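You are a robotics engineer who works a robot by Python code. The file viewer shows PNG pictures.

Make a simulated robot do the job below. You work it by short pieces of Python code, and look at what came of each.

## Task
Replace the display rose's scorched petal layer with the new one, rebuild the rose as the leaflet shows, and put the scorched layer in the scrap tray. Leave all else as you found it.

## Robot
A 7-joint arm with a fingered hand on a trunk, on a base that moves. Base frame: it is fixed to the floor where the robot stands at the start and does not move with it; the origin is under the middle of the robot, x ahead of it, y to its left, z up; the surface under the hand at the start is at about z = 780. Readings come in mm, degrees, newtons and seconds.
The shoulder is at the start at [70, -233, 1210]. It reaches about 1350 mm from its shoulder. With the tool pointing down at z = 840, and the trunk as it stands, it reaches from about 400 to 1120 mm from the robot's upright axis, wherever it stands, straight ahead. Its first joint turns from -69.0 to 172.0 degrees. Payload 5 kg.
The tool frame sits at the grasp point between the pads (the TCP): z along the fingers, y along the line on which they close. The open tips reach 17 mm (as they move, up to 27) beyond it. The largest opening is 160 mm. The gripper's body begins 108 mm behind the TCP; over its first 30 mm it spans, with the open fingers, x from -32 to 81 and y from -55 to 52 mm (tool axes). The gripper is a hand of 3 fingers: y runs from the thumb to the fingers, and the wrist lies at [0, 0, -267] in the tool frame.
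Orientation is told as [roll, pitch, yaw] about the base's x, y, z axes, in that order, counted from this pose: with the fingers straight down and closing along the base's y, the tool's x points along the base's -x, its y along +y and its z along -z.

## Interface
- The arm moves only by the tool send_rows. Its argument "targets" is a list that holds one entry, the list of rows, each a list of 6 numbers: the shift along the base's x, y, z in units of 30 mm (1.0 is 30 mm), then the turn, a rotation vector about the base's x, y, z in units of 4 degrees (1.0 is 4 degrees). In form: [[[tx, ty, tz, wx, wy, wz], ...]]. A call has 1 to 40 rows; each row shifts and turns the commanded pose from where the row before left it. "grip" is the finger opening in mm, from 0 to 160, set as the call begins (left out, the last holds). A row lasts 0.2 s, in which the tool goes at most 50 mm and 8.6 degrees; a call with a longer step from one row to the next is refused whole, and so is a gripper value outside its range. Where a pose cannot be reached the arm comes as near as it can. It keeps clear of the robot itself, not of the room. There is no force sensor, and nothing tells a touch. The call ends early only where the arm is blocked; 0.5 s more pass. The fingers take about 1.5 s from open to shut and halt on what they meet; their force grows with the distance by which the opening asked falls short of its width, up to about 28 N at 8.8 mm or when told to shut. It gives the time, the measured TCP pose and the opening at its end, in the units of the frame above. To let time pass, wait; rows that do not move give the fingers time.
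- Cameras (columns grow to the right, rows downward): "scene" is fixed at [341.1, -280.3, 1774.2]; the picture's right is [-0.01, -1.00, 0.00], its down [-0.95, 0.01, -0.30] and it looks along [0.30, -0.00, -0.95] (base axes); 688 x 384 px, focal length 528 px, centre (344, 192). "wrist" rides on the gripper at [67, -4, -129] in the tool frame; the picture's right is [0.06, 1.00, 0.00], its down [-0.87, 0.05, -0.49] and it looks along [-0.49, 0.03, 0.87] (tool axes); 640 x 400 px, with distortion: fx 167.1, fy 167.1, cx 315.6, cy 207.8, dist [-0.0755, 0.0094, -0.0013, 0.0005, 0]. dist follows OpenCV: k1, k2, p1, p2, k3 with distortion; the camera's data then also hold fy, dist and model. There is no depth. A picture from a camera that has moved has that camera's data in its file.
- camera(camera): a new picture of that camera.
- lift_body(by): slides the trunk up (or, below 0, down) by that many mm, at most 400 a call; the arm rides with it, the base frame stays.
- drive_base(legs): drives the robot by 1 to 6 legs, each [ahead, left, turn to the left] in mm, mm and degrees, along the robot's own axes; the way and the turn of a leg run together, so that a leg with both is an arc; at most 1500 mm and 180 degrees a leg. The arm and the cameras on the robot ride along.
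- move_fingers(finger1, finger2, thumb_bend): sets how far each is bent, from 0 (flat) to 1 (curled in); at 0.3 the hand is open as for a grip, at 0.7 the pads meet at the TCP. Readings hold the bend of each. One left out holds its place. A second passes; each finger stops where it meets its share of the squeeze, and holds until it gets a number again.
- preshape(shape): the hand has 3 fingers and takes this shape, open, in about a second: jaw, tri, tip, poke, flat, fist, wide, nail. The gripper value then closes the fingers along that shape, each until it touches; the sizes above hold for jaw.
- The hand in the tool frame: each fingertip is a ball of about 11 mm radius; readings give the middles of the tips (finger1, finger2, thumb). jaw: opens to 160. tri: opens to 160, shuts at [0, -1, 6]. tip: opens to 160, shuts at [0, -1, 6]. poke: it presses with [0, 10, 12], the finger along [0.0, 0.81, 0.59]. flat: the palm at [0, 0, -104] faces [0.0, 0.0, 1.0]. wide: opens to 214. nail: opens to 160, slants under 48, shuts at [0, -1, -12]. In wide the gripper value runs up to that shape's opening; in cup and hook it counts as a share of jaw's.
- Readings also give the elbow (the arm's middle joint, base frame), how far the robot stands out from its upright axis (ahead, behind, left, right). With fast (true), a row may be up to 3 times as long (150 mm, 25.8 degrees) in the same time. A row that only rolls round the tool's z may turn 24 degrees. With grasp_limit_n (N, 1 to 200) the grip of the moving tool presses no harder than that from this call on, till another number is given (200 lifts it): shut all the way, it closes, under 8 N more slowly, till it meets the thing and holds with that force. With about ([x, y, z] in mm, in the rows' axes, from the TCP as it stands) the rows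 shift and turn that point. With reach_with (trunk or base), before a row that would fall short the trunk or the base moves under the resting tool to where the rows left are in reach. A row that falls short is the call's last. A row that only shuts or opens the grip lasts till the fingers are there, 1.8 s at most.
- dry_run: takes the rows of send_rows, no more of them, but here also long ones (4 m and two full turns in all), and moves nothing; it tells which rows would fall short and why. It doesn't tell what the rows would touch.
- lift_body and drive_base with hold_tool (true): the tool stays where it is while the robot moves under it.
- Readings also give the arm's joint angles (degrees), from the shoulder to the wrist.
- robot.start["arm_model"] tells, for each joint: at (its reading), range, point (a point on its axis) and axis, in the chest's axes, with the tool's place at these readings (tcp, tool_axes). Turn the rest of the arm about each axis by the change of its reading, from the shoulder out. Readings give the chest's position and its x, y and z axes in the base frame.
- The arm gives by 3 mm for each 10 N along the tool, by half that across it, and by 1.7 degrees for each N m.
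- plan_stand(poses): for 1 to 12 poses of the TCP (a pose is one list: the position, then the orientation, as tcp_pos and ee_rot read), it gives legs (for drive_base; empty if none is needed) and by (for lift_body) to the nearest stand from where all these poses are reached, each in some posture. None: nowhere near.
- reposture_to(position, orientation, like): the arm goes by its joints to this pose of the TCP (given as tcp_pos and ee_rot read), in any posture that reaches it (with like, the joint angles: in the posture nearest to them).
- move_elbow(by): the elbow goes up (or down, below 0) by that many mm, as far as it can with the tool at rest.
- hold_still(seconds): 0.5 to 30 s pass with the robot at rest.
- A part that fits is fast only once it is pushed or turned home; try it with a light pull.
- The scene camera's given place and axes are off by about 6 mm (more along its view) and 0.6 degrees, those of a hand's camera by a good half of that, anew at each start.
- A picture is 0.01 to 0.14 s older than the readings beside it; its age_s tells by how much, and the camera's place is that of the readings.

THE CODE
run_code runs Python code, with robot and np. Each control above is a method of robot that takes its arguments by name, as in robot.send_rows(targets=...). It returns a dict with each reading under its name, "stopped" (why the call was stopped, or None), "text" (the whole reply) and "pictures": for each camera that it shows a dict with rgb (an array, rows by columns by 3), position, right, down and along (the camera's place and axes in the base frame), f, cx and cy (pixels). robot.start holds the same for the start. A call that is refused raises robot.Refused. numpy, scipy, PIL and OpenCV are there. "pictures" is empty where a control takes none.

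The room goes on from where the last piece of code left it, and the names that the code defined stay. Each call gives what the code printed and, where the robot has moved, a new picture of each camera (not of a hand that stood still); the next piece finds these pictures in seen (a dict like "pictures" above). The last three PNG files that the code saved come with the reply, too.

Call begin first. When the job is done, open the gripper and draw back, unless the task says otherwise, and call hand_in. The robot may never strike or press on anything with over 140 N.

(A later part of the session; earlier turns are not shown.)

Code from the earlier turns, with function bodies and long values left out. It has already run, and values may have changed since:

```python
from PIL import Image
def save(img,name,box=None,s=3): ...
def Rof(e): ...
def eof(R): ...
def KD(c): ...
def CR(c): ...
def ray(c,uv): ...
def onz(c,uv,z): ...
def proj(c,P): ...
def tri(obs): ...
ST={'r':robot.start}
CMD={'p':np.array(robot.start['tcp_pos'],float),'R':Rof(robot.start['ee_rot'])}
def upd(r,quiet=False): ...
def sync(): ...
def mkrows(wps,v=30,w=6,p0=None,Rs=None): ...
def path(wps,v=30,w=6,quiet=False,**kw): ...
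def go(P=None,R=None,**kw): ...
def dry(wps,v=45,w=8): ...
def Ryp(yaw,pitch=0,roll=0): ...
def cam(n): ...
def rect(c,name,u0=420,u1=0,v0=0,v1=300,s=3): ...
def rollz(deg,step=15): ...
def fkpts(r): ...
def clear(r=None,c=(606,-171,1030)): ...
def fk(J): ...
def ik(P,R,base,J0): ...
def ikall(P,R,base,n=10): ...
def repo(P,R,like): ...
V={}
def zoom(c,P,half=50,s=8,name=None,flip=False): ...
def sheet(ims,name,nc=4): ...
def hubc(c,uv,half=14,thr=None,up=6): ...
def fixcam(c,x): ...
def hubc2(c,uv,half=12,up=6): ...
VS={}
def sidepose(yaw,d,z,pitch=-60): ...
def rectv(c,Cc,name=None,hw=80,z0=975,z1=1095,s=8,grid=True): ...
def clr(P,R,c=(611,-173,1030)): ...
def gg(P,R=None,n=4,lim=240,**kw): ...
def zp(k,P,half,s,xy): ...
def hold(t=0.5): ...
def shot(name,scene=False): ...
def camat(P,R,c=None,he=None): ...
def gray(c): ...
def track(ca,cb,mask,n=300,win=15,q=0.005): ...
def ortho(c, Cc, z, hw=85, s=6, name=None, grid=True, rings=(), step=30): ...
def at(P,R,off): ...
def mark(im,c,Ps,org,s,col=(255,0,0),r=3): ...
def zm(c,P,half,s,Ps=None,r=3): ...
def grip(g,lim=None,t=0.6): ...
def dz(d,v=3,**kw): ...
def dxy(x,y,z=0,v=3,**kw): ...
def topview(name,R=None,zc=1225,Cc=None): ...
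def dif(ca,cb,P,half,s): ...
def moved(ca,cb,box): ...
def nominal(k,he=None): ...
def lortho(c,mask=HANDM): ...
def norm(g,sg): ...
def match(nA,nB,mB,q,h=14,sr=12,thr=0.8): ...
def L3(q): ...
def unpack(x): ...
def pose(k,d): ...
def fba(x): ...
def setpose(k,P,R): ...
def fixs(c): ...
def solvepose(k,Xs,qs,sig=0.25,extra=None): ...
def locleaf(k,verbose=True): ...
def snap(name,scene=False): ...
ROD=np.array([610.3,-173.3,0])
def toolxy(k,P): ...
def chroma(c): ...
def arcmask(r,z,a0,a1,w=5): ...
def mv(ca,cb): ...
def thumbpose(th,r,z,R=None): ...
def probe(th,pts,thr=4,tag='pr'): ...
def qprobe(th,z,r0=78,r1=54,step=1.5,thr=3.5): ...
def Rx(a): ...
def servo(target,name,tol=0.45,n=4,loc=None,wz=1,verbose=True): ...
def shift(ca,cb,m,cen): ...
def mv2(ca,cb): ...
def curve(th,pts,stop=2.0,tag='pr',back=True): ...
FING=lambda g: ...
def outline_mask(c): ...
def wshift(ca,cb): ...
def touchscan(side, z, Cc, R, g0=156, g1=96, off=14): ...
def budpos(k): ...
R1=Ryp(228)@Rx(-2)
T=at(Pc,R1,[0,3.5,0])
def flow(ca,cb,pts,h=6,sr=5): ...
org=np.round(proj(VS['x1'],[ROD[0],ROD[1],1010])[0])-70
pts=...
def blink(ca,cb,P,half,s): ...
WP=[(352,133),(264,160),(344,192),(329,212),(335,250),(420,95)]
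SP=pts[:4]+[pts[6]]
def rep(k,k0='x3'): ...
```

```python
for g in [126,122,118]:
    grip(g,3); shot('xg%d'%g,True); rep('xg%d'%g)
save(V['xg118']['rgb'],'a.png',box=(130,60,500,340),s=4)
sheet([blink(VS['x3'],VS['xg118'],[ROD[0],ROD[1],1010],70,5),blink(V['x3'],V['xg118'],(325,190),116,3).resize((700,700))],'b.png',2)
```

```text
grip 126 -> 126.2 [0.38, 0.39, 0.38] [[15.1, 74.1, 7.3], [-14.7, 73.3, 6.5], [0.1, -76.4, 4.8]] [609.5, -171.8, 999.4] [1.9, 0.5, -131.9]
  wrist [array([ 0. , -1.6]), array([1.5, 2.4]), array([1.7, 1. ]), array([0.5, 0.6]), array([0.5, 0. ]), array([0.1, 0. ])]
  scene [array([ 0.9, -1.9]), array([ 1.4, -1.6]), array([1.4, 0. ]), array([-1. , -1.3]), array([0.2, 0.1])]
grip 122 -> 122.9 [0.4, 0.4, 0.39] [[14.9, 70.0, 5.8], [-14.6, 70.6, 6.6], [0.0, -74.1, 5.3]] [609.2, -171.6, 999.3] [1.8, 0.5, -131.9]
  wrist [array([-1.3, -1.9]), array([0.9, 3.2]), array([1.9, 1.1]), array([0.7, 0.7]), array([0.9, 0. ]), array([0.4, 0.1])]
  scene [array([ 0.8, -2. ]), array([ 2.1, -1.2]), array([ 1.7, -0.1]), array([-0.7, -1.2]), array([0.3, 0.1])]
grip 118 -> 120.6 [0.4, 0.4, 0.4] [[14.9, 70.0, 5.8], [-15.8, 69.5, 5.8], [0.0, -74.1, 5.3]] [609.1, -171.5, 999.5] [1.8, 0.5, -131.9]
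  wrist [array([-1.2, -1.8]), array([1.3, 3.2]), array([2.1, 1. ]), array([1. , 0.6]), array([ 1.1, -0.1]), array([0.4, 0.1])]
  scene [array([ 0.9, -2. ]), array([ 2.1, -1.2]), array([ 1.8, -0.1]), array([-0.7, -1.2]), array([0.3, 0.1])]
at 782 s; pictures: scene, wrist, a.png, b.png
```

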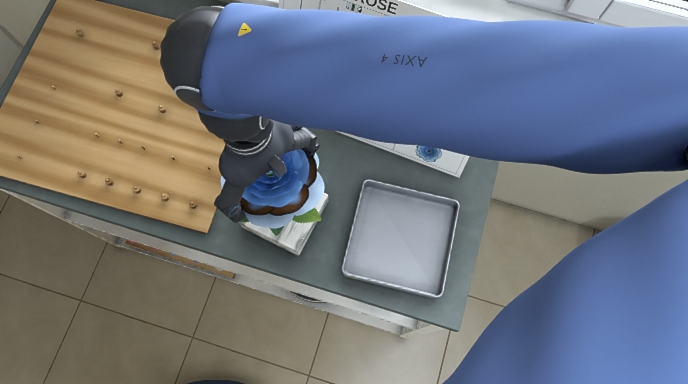

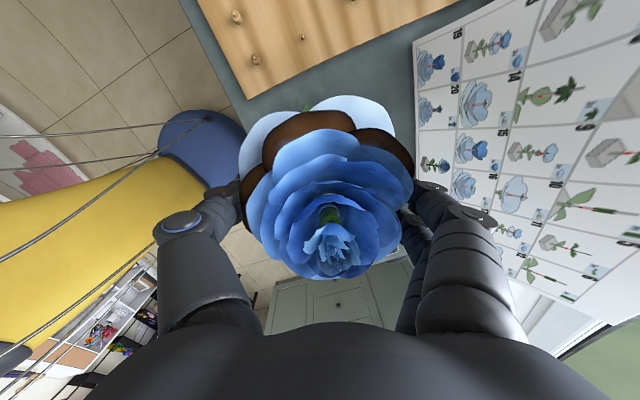

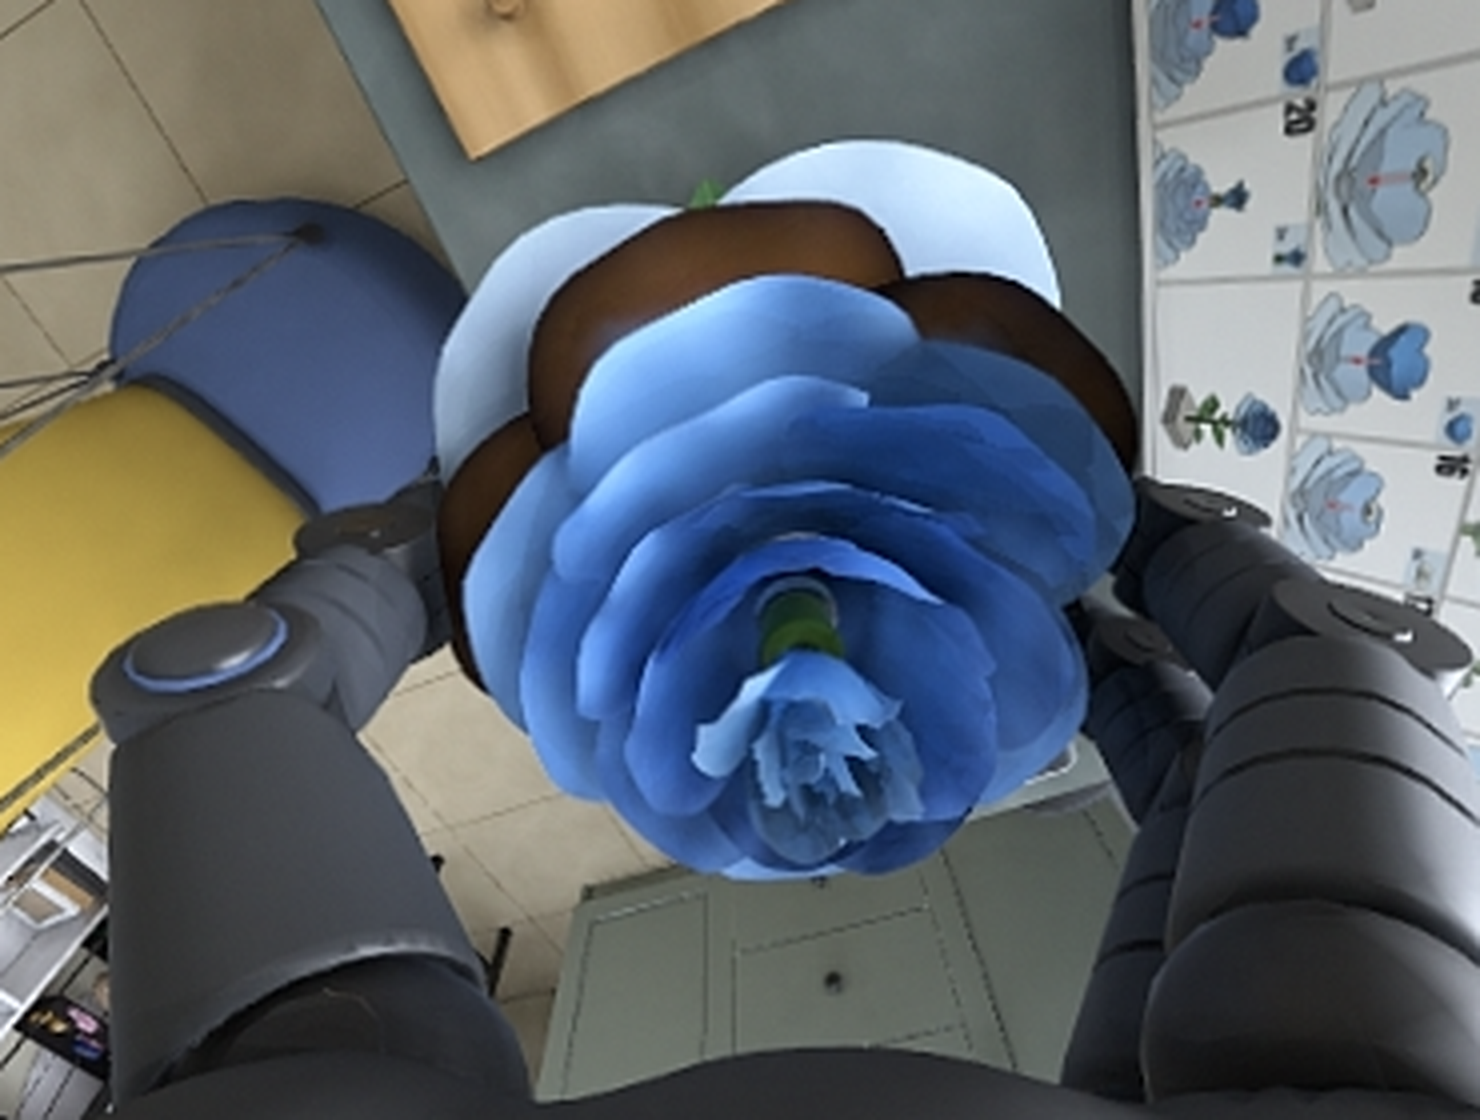

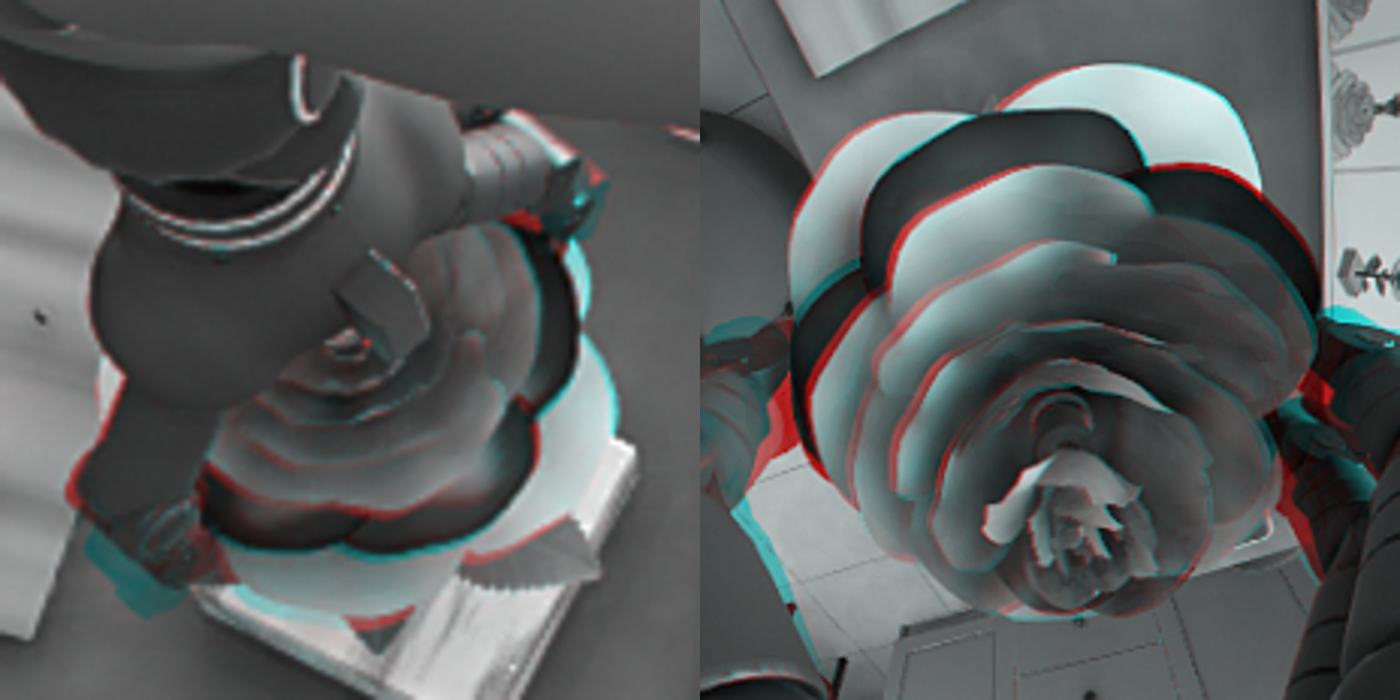

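```python
def lag(k):
    locleaf(k,False); return (V[k]['tcp']).round(2)
print(lag('x3'),lag('xg118'),CMD['p'])
go(CMD['p']+R1@np.array([0,-1,0])+[0,0,1],None,v=1)
grip(112,10); shot('xl0',True); rep('xl0'); print(lag('xl0'),CMD['p'])
for i in (1,2,3):
    dz(1.5,0.75); shot('xl%d'%i,True); rep('xl%d'%i); print(lag('xl%d'%i),CMD['p'],ST['r']['fingertips'])
save(V['xl3']['rgb'],'a.png',box=(130,60,500,340),s=4)
sheet([blink(VS['x3'],VS['xl3'],[ROD[0],ROD[1],990],70,5),blink(V['xl0'],V['xl3'],(325,190),116,3).resize((700,700))],'b.png',2)
```

```text
[ 608.24 -171.01  999.71] [ 607.74 -170.69  999.83] [ 609.9  -171.16 1000.64]
t 782.1 tcp [608.5, -170.6, 1000.2] rot [1.9, 0.3, -131.9] open 120.6 stop None J [111.7, 47.3, -124.4, 126.4, -67.7, -0.8, -153.2]
grip 112 -> 113.5 [0.42, 0.41, 0.42] [[14.3, 66.2, 5.9], [-14.7, 67.5, 6.1], [-0.7, -68.8, 4.5]] [609.2, -169.2, 999.7] [1.8, 0.4, -131.9]
  wrist [array([-7.1,  4.7]), None, array([4.4, 3.8]), array([1.7, 2.6]), array([3.6, 1.1]), array([0.5, 1. ])]
  scene [array([ 1.7, -2.7]), None, array([-0.5, -0. ]), array([2.5, 0.1]), array([0.4, 0.2])]
[ 608.25 -169.16 1000.14] [ 609.16 -170.49 1001.6 ]
t 784.9 tcp [607.5, -170.2, 1000.0] rot [1.9, 0.3, -131.9] open 112.7 stop None J [112.5, 46.9, -125.3, 126.6, -67.1, -0.6, -152.9]
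  ERR [-1.66  0.29 -3.1 ]
  wrist [array([-9.1, -0.7]), array([-3.2,  9.7]), array([4.3, 3.1]), array([2.3, 2. ]), array([3.6, 1.1]), array([0.6, 0.6])]
  scene [array([ 1.2, -4.6]), None, array([-0.3,  0. ]), array([ 0.4, -0.9]), array([0.6, 0.4])]
[ 607.47 -169.62 1000.78] [ 609.16 -170.49 1003.1 ] [[15.0, 66.2, 6.2], [-14.5, 67.6, 6.6], [0.3, -70.0, 5.4]]
t 787.4 tcp [607.6, -169.6, 1002.2] rot [1.8, 0.4, -131.9] open 112.9 stop None J [112.6, 47.0, -125.2, 126.7, -67.1, -0.6, -152.9]
  ERR [-1.56  0.89 -2.4 ]
  wrist [array([-8.8,  0.6]), array([-2.1,  8.9]), array([6.2, 3.1]), array([3. , 0.9]), array([ 3.9, -1. ]), array([0.1, 0.8])]
  scene [array([ 1.1, -4. ]), None, array([-0.6, -0. ]), array([ 1.1, -0.3]), array([0.6, 0.1])]
[ 607.23 -169.09 1002.99] [ 609.16 -170.49 1004.6 ] [[15.7, 65.7, 5.4], [-15.0, 69.7, 6.5], [-0.5, -69.4, 4.8]]
t 789.8 tcp [607.0, -170.9, 1006.1] rot [1.8, 0.4, -131.9] open 112.5 stop None J [112.9, 47.1, -125.1, 126.8, -67.4, -0.2, -152.9]
  wrist [None, array([-2.3,  6.9]), array([ 2.8, -0. ]), array([ 2.3, -0.9]), array([ 2.8, -4.3]), array([-0.8,  1.1])]
  scene [None, None, array([-1.1, -0.1]), array([ 1.2, -0.2]), array([0.6, 0.3])]
[ 607.21 -169.31 1005.8 ] [ 609.16 -170.49 1006.1 ] [[14.8, 65.3, 6.4], [-15.5, 69.1, 5.5], [-0.2, -70.7, 5.5]]
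at 790 s; pictures: scene, wrist, a.png, b.png
```

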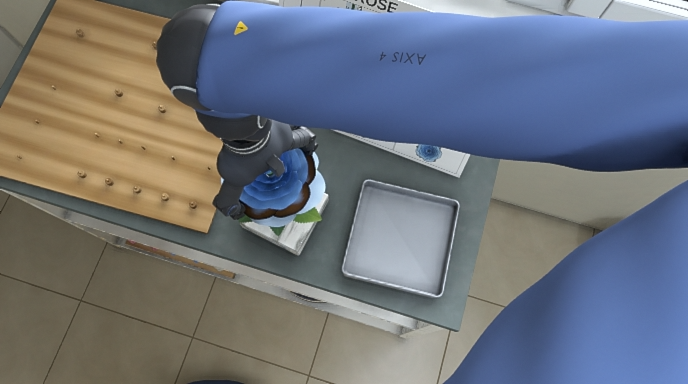

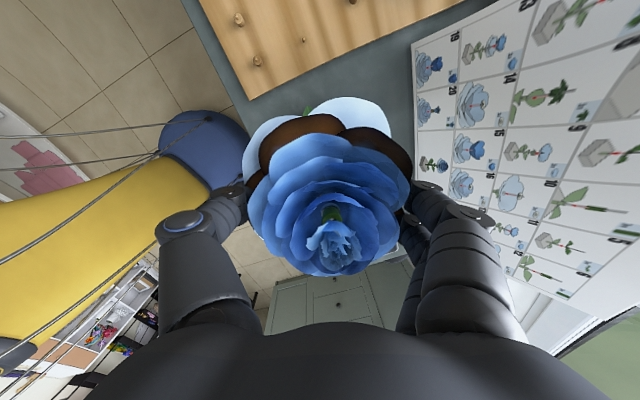

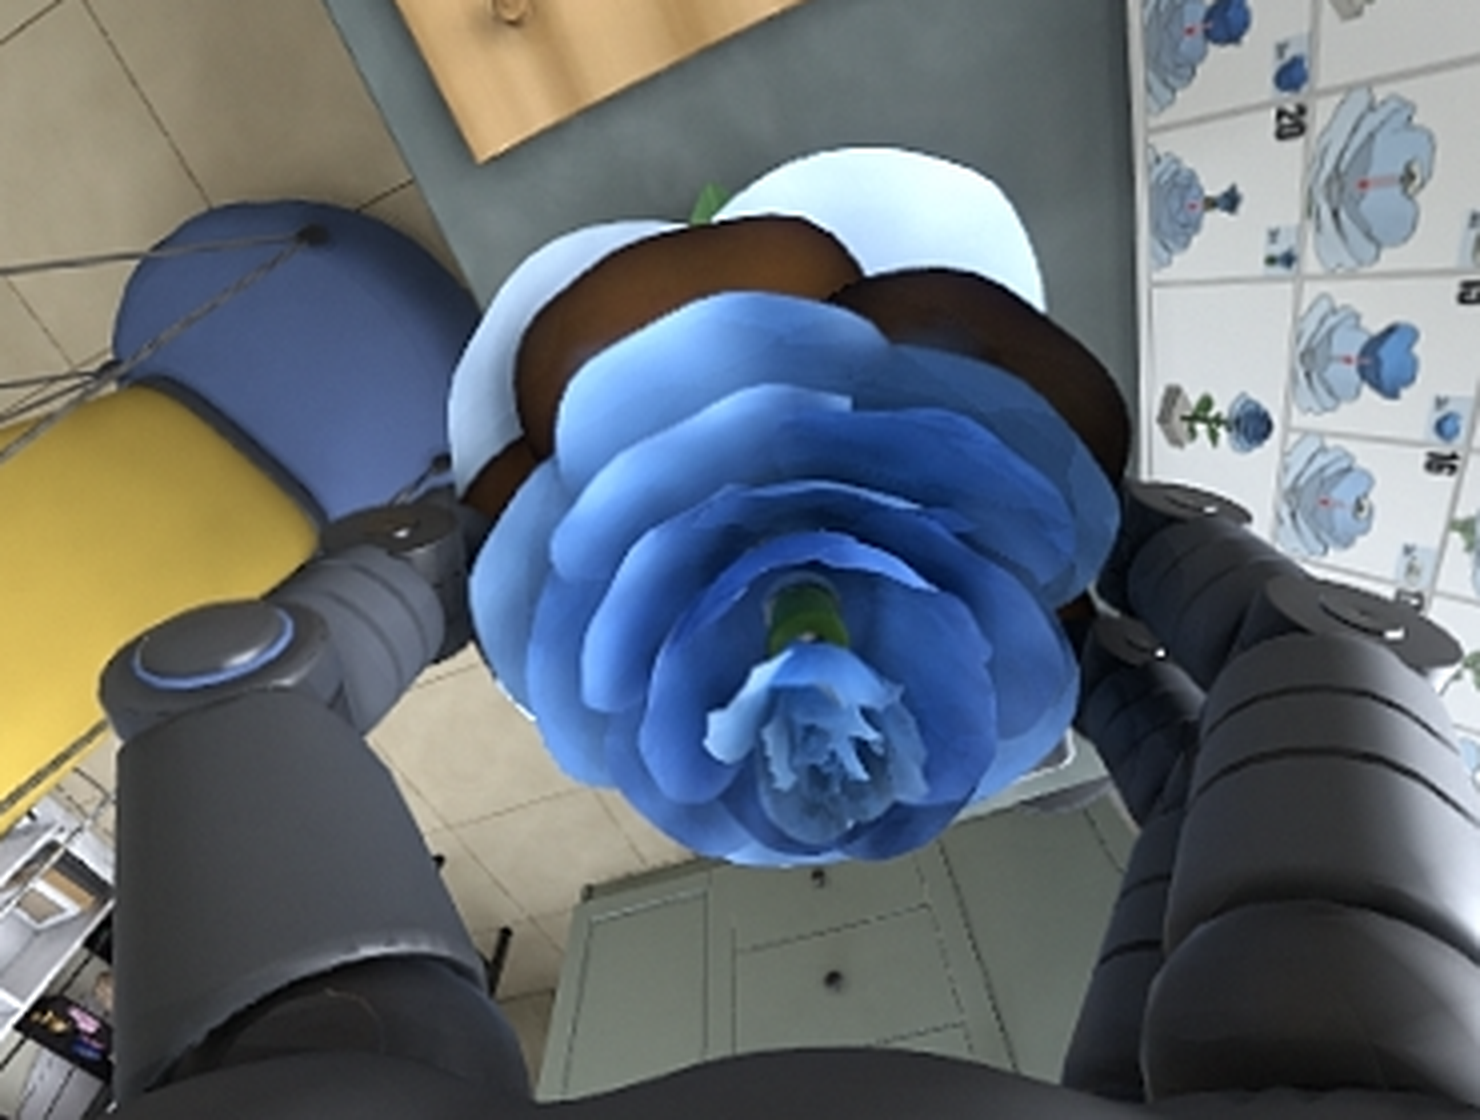

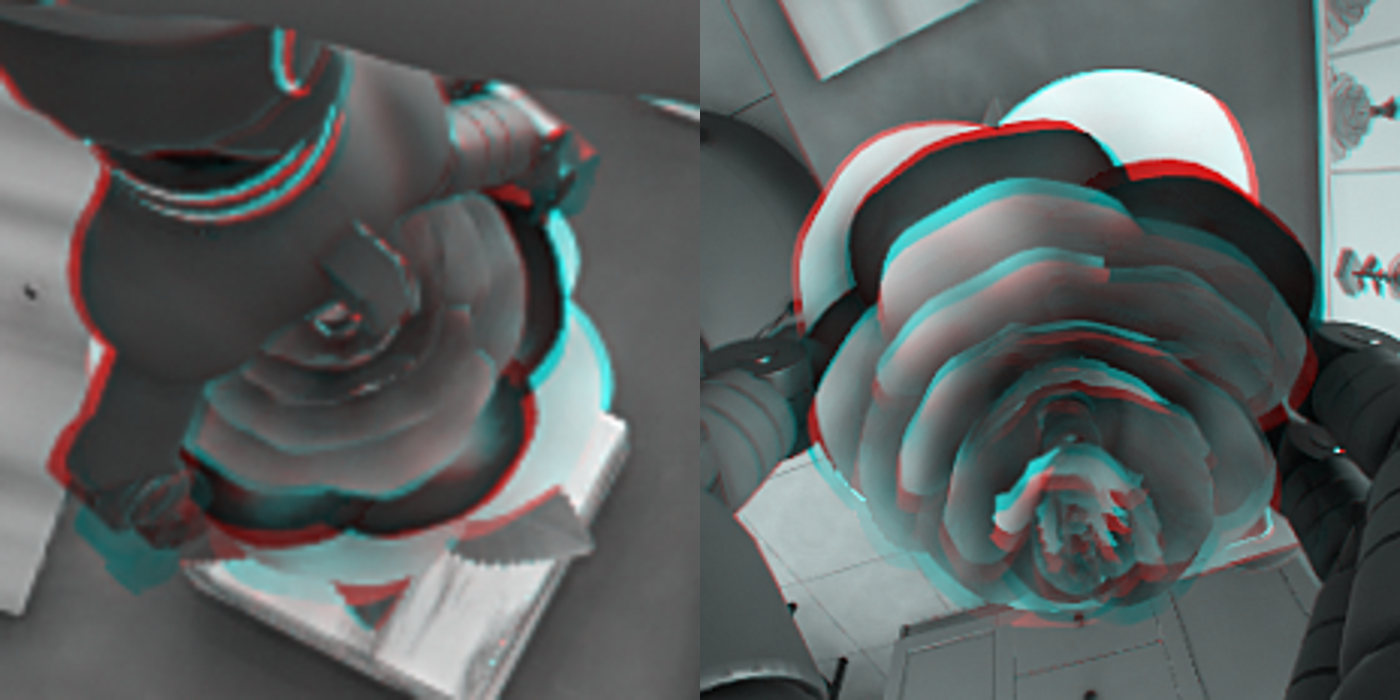

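```python
ks=['x3','xg118','xl0','xl1','xl2','xl3']
sheet([zm(VS[k],[ROD[0],ROD[1],1000],65,5) for k in ks],'a.png',3)
def gam(im,g=0.6): return Image.fromarray((255*(np.array(im)/255.)**g).astype(np.uint8))
sheet([gam(Image.fromarray(V[k]['rgb']).crop((200,90,460,290)).resize((910,700),Image.BICUBIC)) for k in ['xg118','xl0','xl1','xl3']],'b.png',2)
```

```text
at 790 s; pictures: a.png, b.png
```

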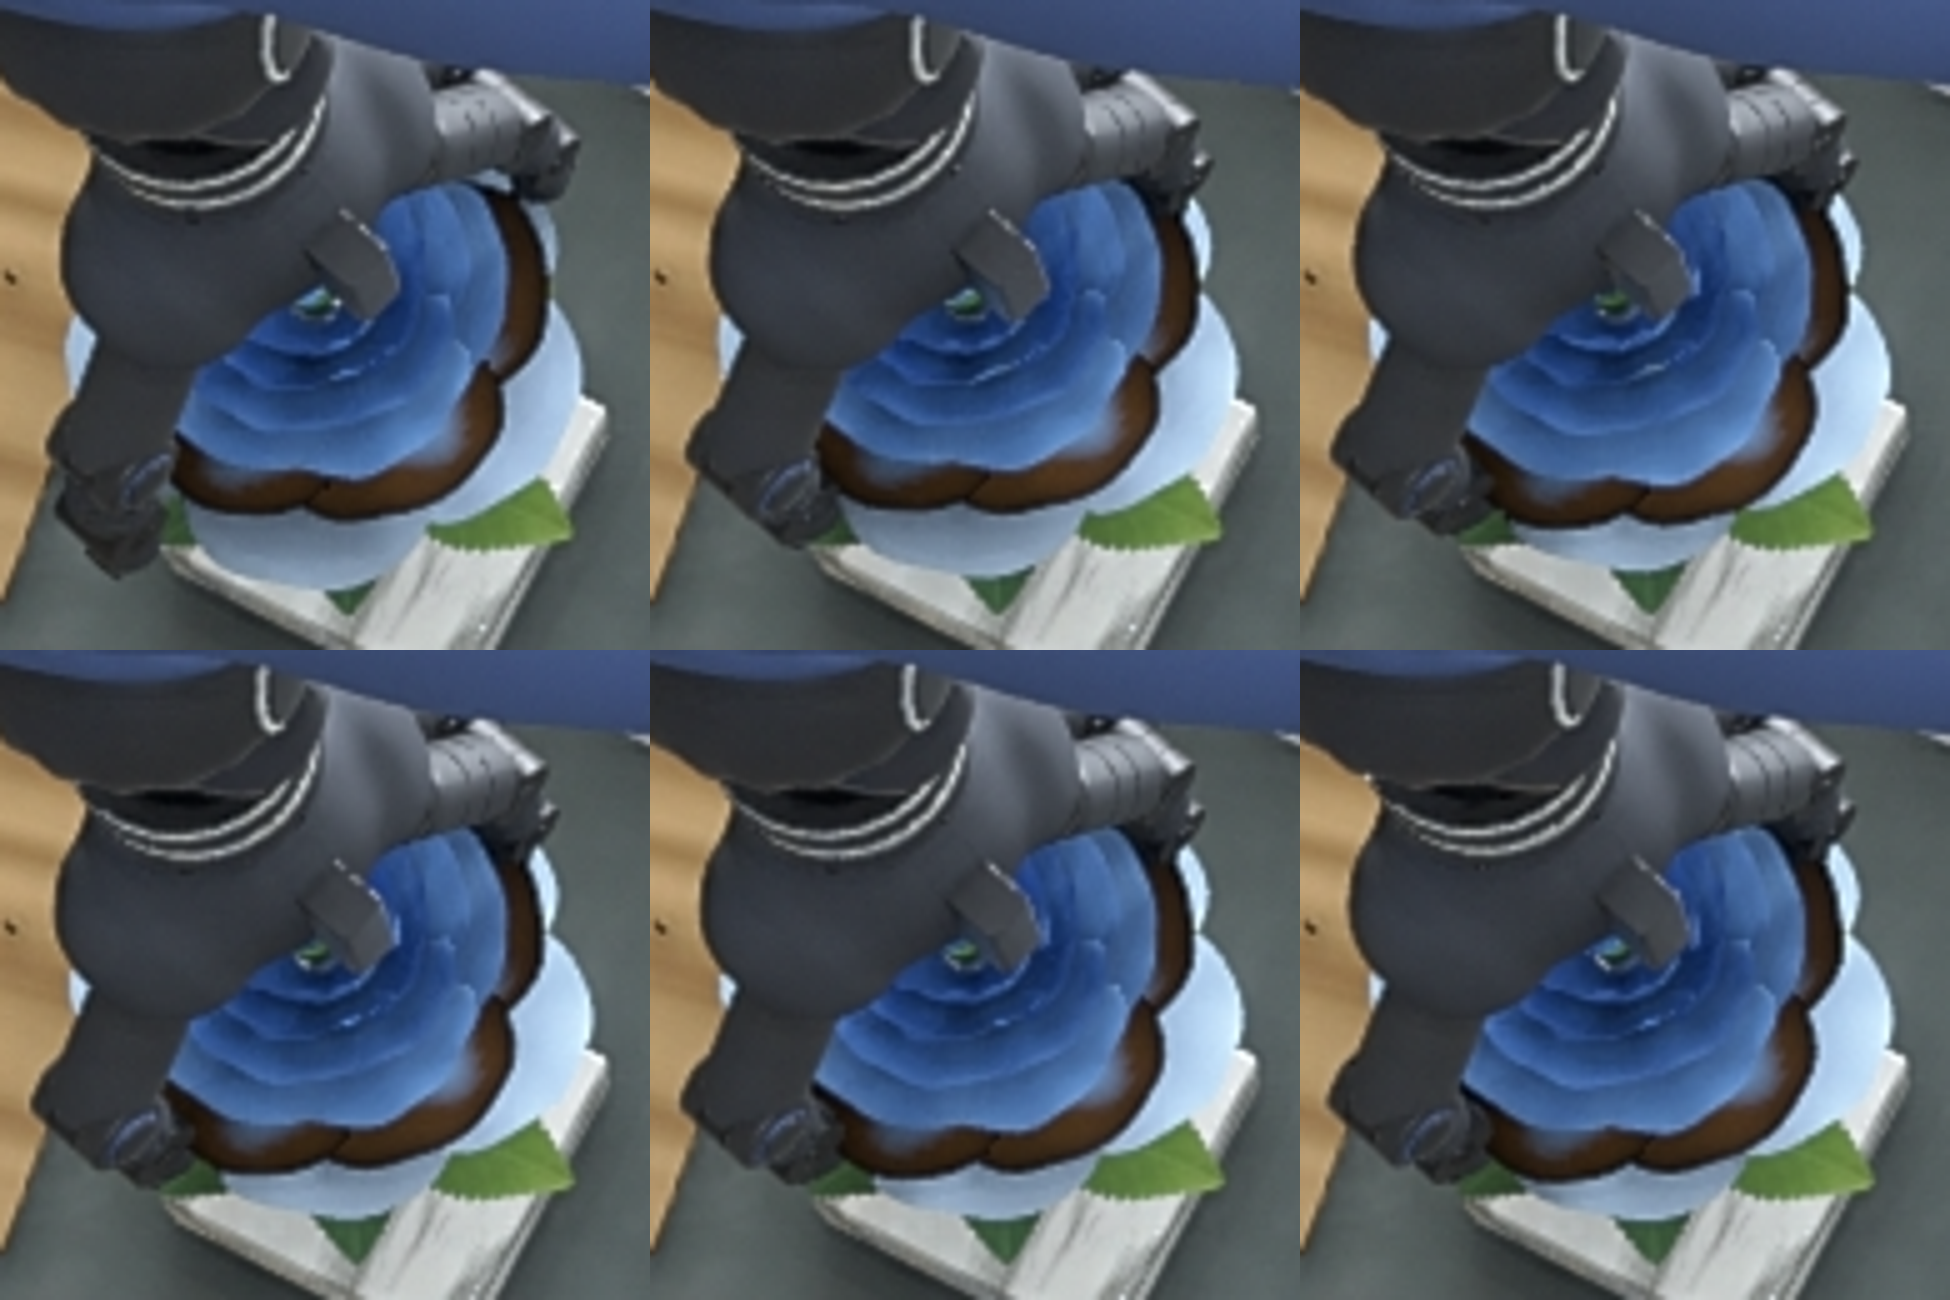

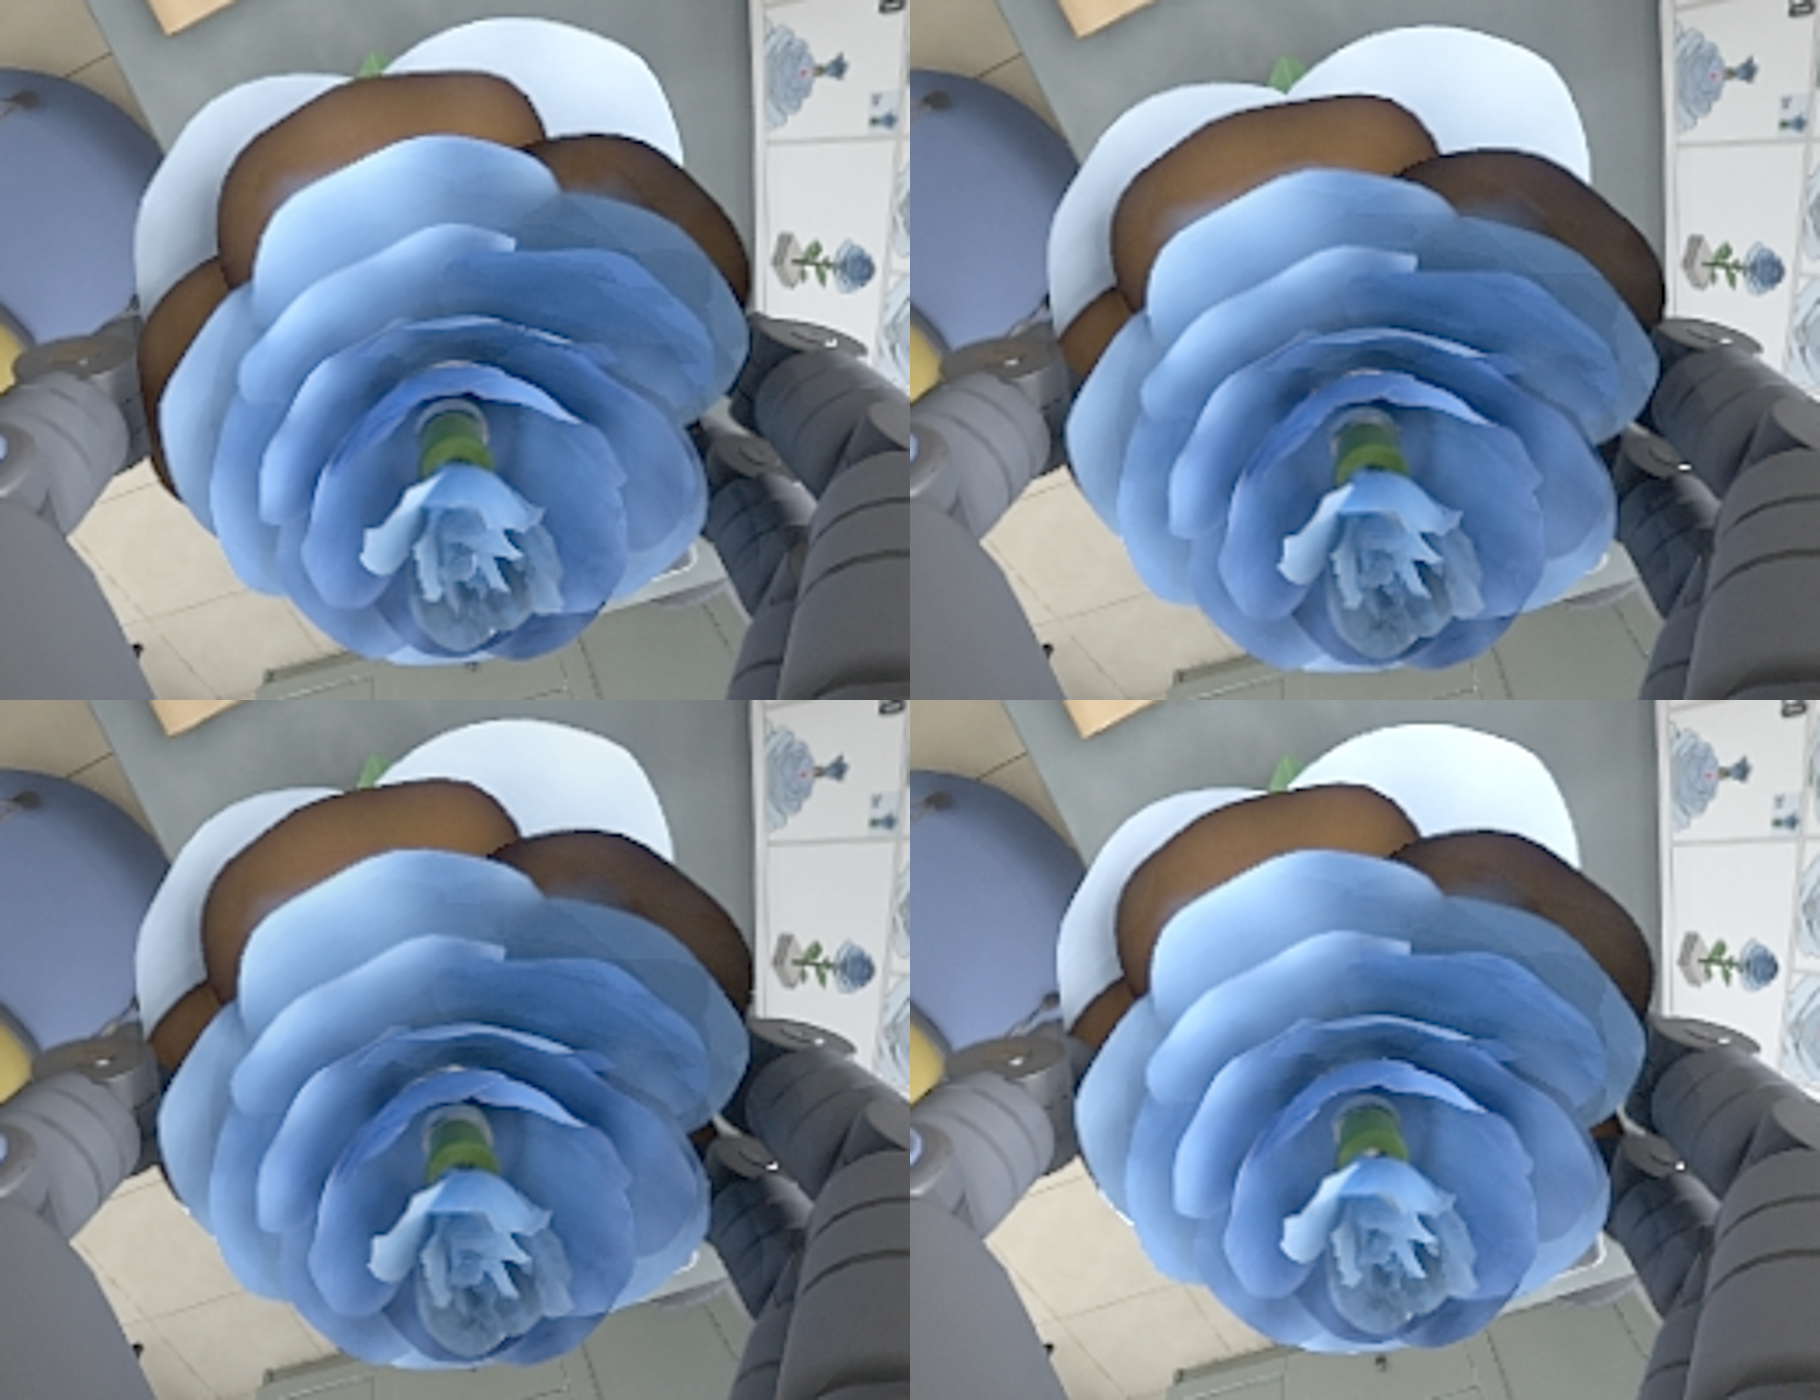

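```python
dz(-4,1)
grip(124,3); grip(140); grip(156)
shot('y0',True); print(lag('y0'),CMD['p']); rep('y0')
save(V['y0']['rgb'],'a.png',box=(130,60,500,340),s=4)
sheet([blink(VS['x3'],VS['y0'],[ROD[0],ROD[1],990],70,5),zm(VS['y0'],[ROD[0],ROD[1],990],70,5)],'b.png',2)
```

```text
t 791.7 tcp [607.5, -170.6, 1002.9] rot [1.9, 0.4, -131.9] open 111.9 stop None J [112.5, 47.1, -125.1, 126.6, -67.2, -0.5, -153.0]
grip 124 -> 123.3 [0.39, 0.39, 0.4] [[14.4, 72.4, 7.0], [-15.5, 72.6, 6.9], [0.0, -73.9, 5.8]] [607.5, -170.7, 1003.1] [1.9, 0.5, -131.9]
grip 140 -> 138.2 [0.35, 0.35, 0.36] [[15.3, 79.9, 6.9], [-16.0, 81.1, 7.3], [0.1, -81.8, 5.6]] [607.5, -170.7, 1003.2] [1.9, 0.5, -131.9]
grip 156 -> 156.1 [0.31, 0.31, 0.31] [[15.3, 88.9, 6.6], [-15.0, 88.7, 6.1], [-0.1, -89.7, 4.9]] [607.5, -170.7, 1003.2] [1.9, 0.5, -131.9]
[ 607.24 -170.03 1002.66] [ 609.16 -170.49 1002.1 ]
  wrist [array([-7.3, -3.5]), array([1.1, 4.7]), array([ 1.8, -1.3]), array([ 1.7, -1. ]), array([ 2.3, -1.1]), array([-0.1,  0.2])]
  scene [array([ 1.3, -3.8]), array([ 4.1, -0.6]), array([1.4, 0.2]), array([-0.1, -1.2]), array([0.2, 0.1])]
at 797 s; pictures: scene, wrist, a.png, b.png
```

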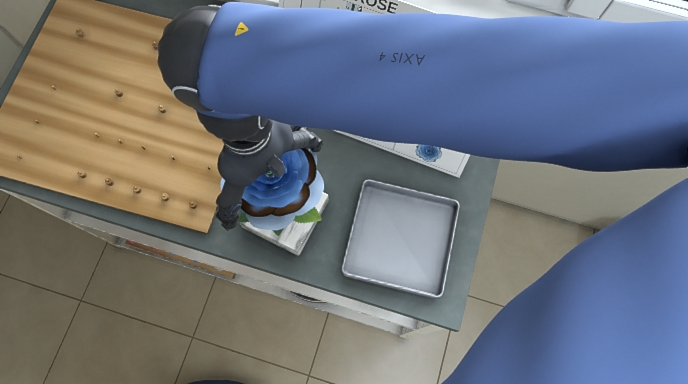

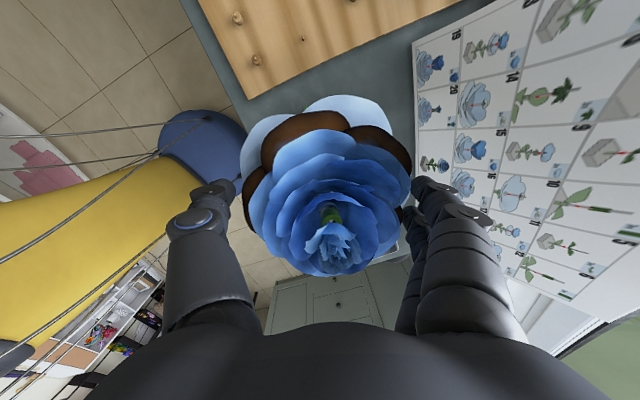

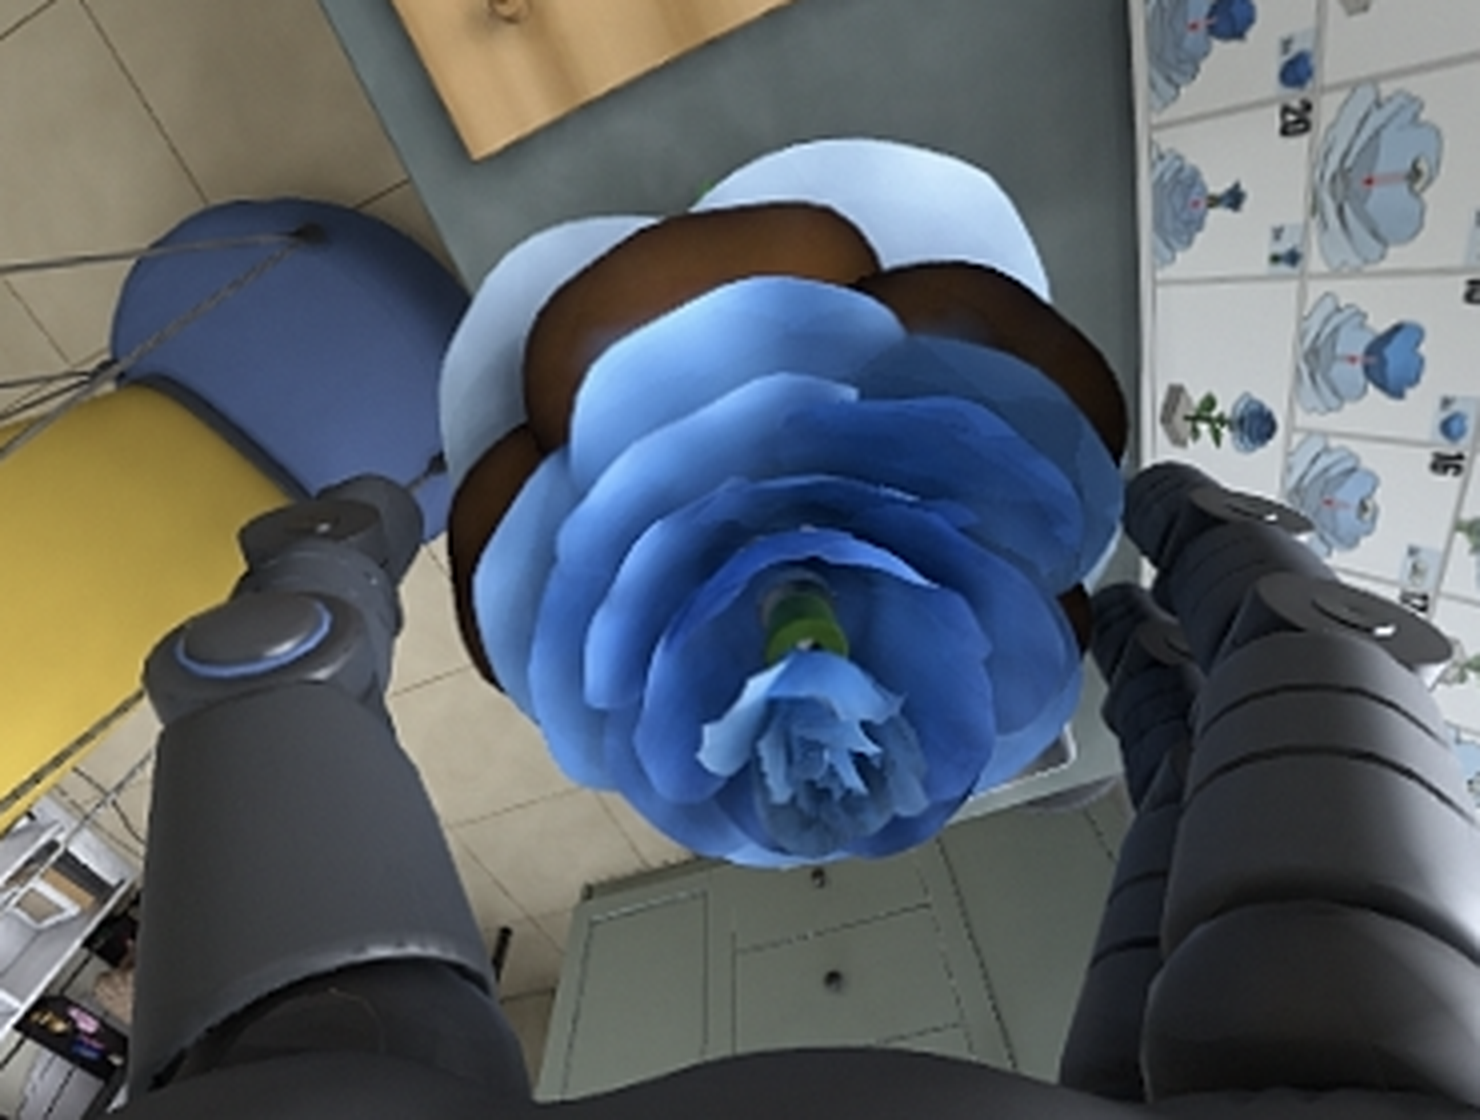

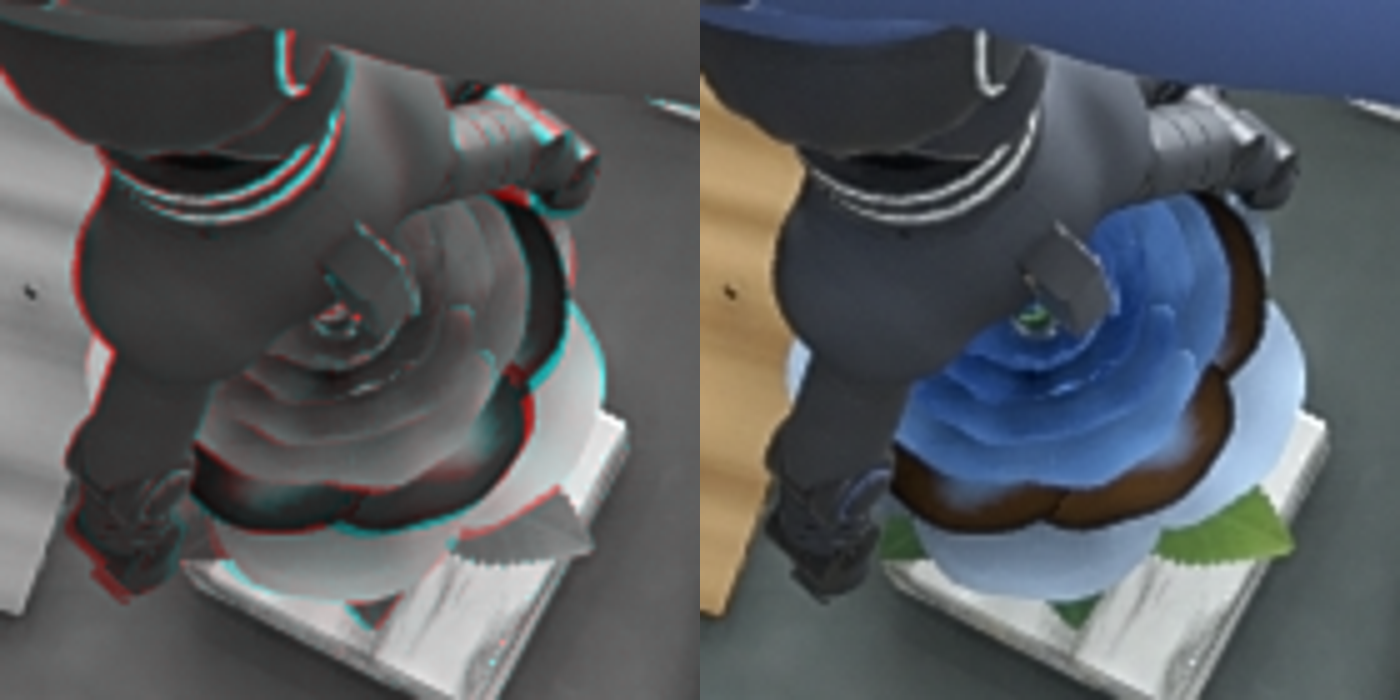

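```python
ks=['x3','xg118','xl0','xl1','xl2','xl3','y0','x1']
def crop(k,c,h,s,g=0.7): return gam(Image.fromarray(V[k]['rgb']).crop((c[0]-h,c[1]-h,c[0]+h,c[1]+h)).resize((2*h*s,2*h*s),Image.BICUBIC),g)
ims=[]
for k in ks:
    locleaf(k,False)
    im=zm(V[k],[ROD[0],ROD[1],1030],20,12,[[ROD[0],ROD[1],z] for z in (1023,1030,1035,1040)],r=2); ims.append(gam(im,0.7))
sheet(ims,'a.png',4)
```

```text
at 797 s; pictures: a.png
```

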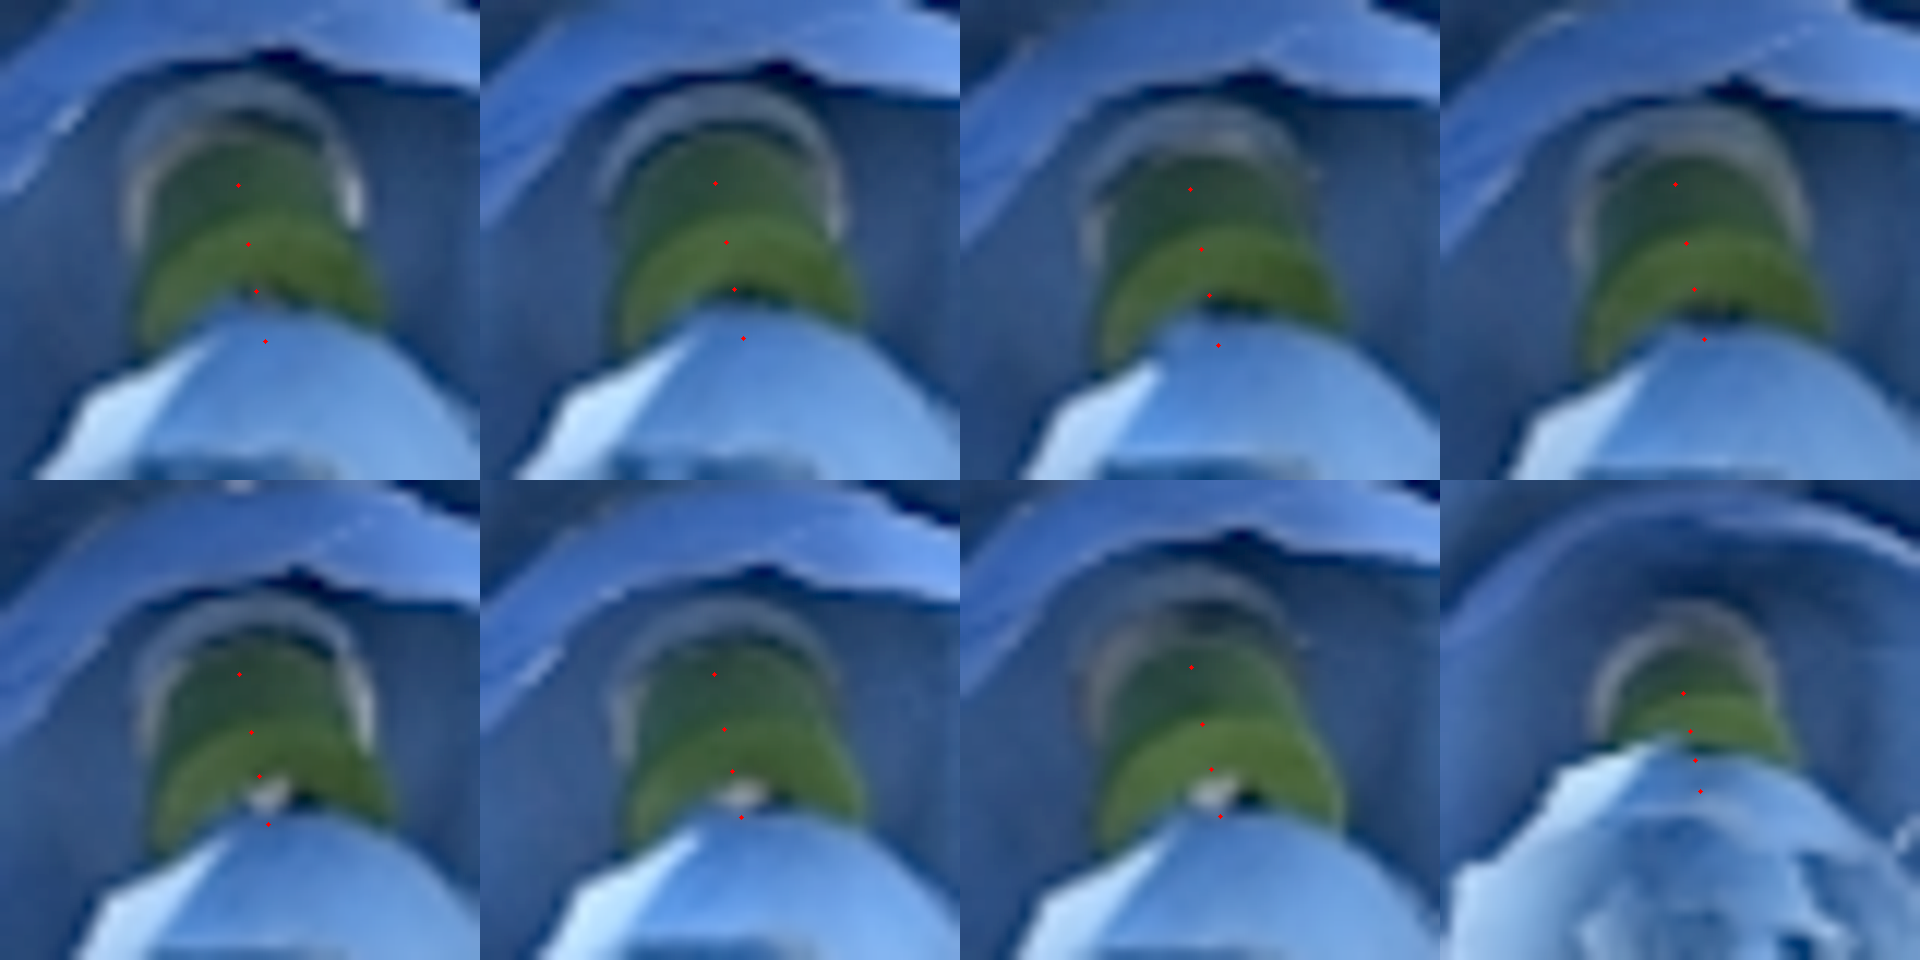

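```python
def toolray(k,uv,x):
    c=V[k]; d=ray(c,uv); d=np.array(d).reshape(-1)[-3:]; o=c['position']; o=c['R'].T@(o-c['tcp']); d=c['R'].T@d; t=(x-o[0])/d[0]; return (o+t*d).round(1)
D={'y0':(156,[(312,527),(250,637)],[(1255,510),(1355,612)]),'x3':(150,[(318,527),(238,640)],[(1252,510),(1368,617)]),'xg130':(130,[(350,527),(213,643)],[(1228,506),(1375,615)]),'xg118':(120,[(362,528),(203,648)],[(1210,503),(1375,617)]),'xl3':(112,[(390,530),(213,645)],[(1190,503),(1362,612)])}
for k,(g,t,f) in D.items():
    print(g,'thumb',[toolray(k,(130+a/4,60+b/4),14) for a,b in t],'tip',-g/2-12.3,' finger',[toolray(k,(130+a/4,60+b/4),28) for a,b in f],g/2+10.5)
```

```text
156 thumb [array([ 14. , -81. , -28.4]), array([ 14. , -70.4, -61.9])] tip -90.3  finger [array([ 28. ,  80. , -30.5]), array([ 28. ,  69.9, -64.5])] 88.5
150 thumb [array([ 14. , -80. , -28.3]), array([ 14. , -71.5, -62.7])] tip -87.3  finger [array([ 28. ,  79.4, -30.6]), array([ 28. ,  70.8, -65.6])] 85.5
130 thumb [array([ 14. , -74.5, -27.6]), array([ 14. , -74.3, -63.7])] tip -77.3  finger [array([ 28. ,  75.6, -29.5]), array([ 28. ,  72.4, -65. ])] 75.5
120 thumb [array([ 14. , -72.3, -27.8]), array([ 14. , -74.8, -64.9])] tip -72.3  finger [array([ 28. ,  72.8, -28.7]), array([ 28. ,  71.9, -65.5])] 70.5
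112 thumb [array([ 14. , -67.1, -28. ]), array([ 14. , -74. , -64.2])] tip -68.3  finger [array([ 28. ,  68.6, -29.4]), array([ 28. ,  71. , -64.4])] 66.5
at 797 s; pictures: none, as the robot has not moved
```

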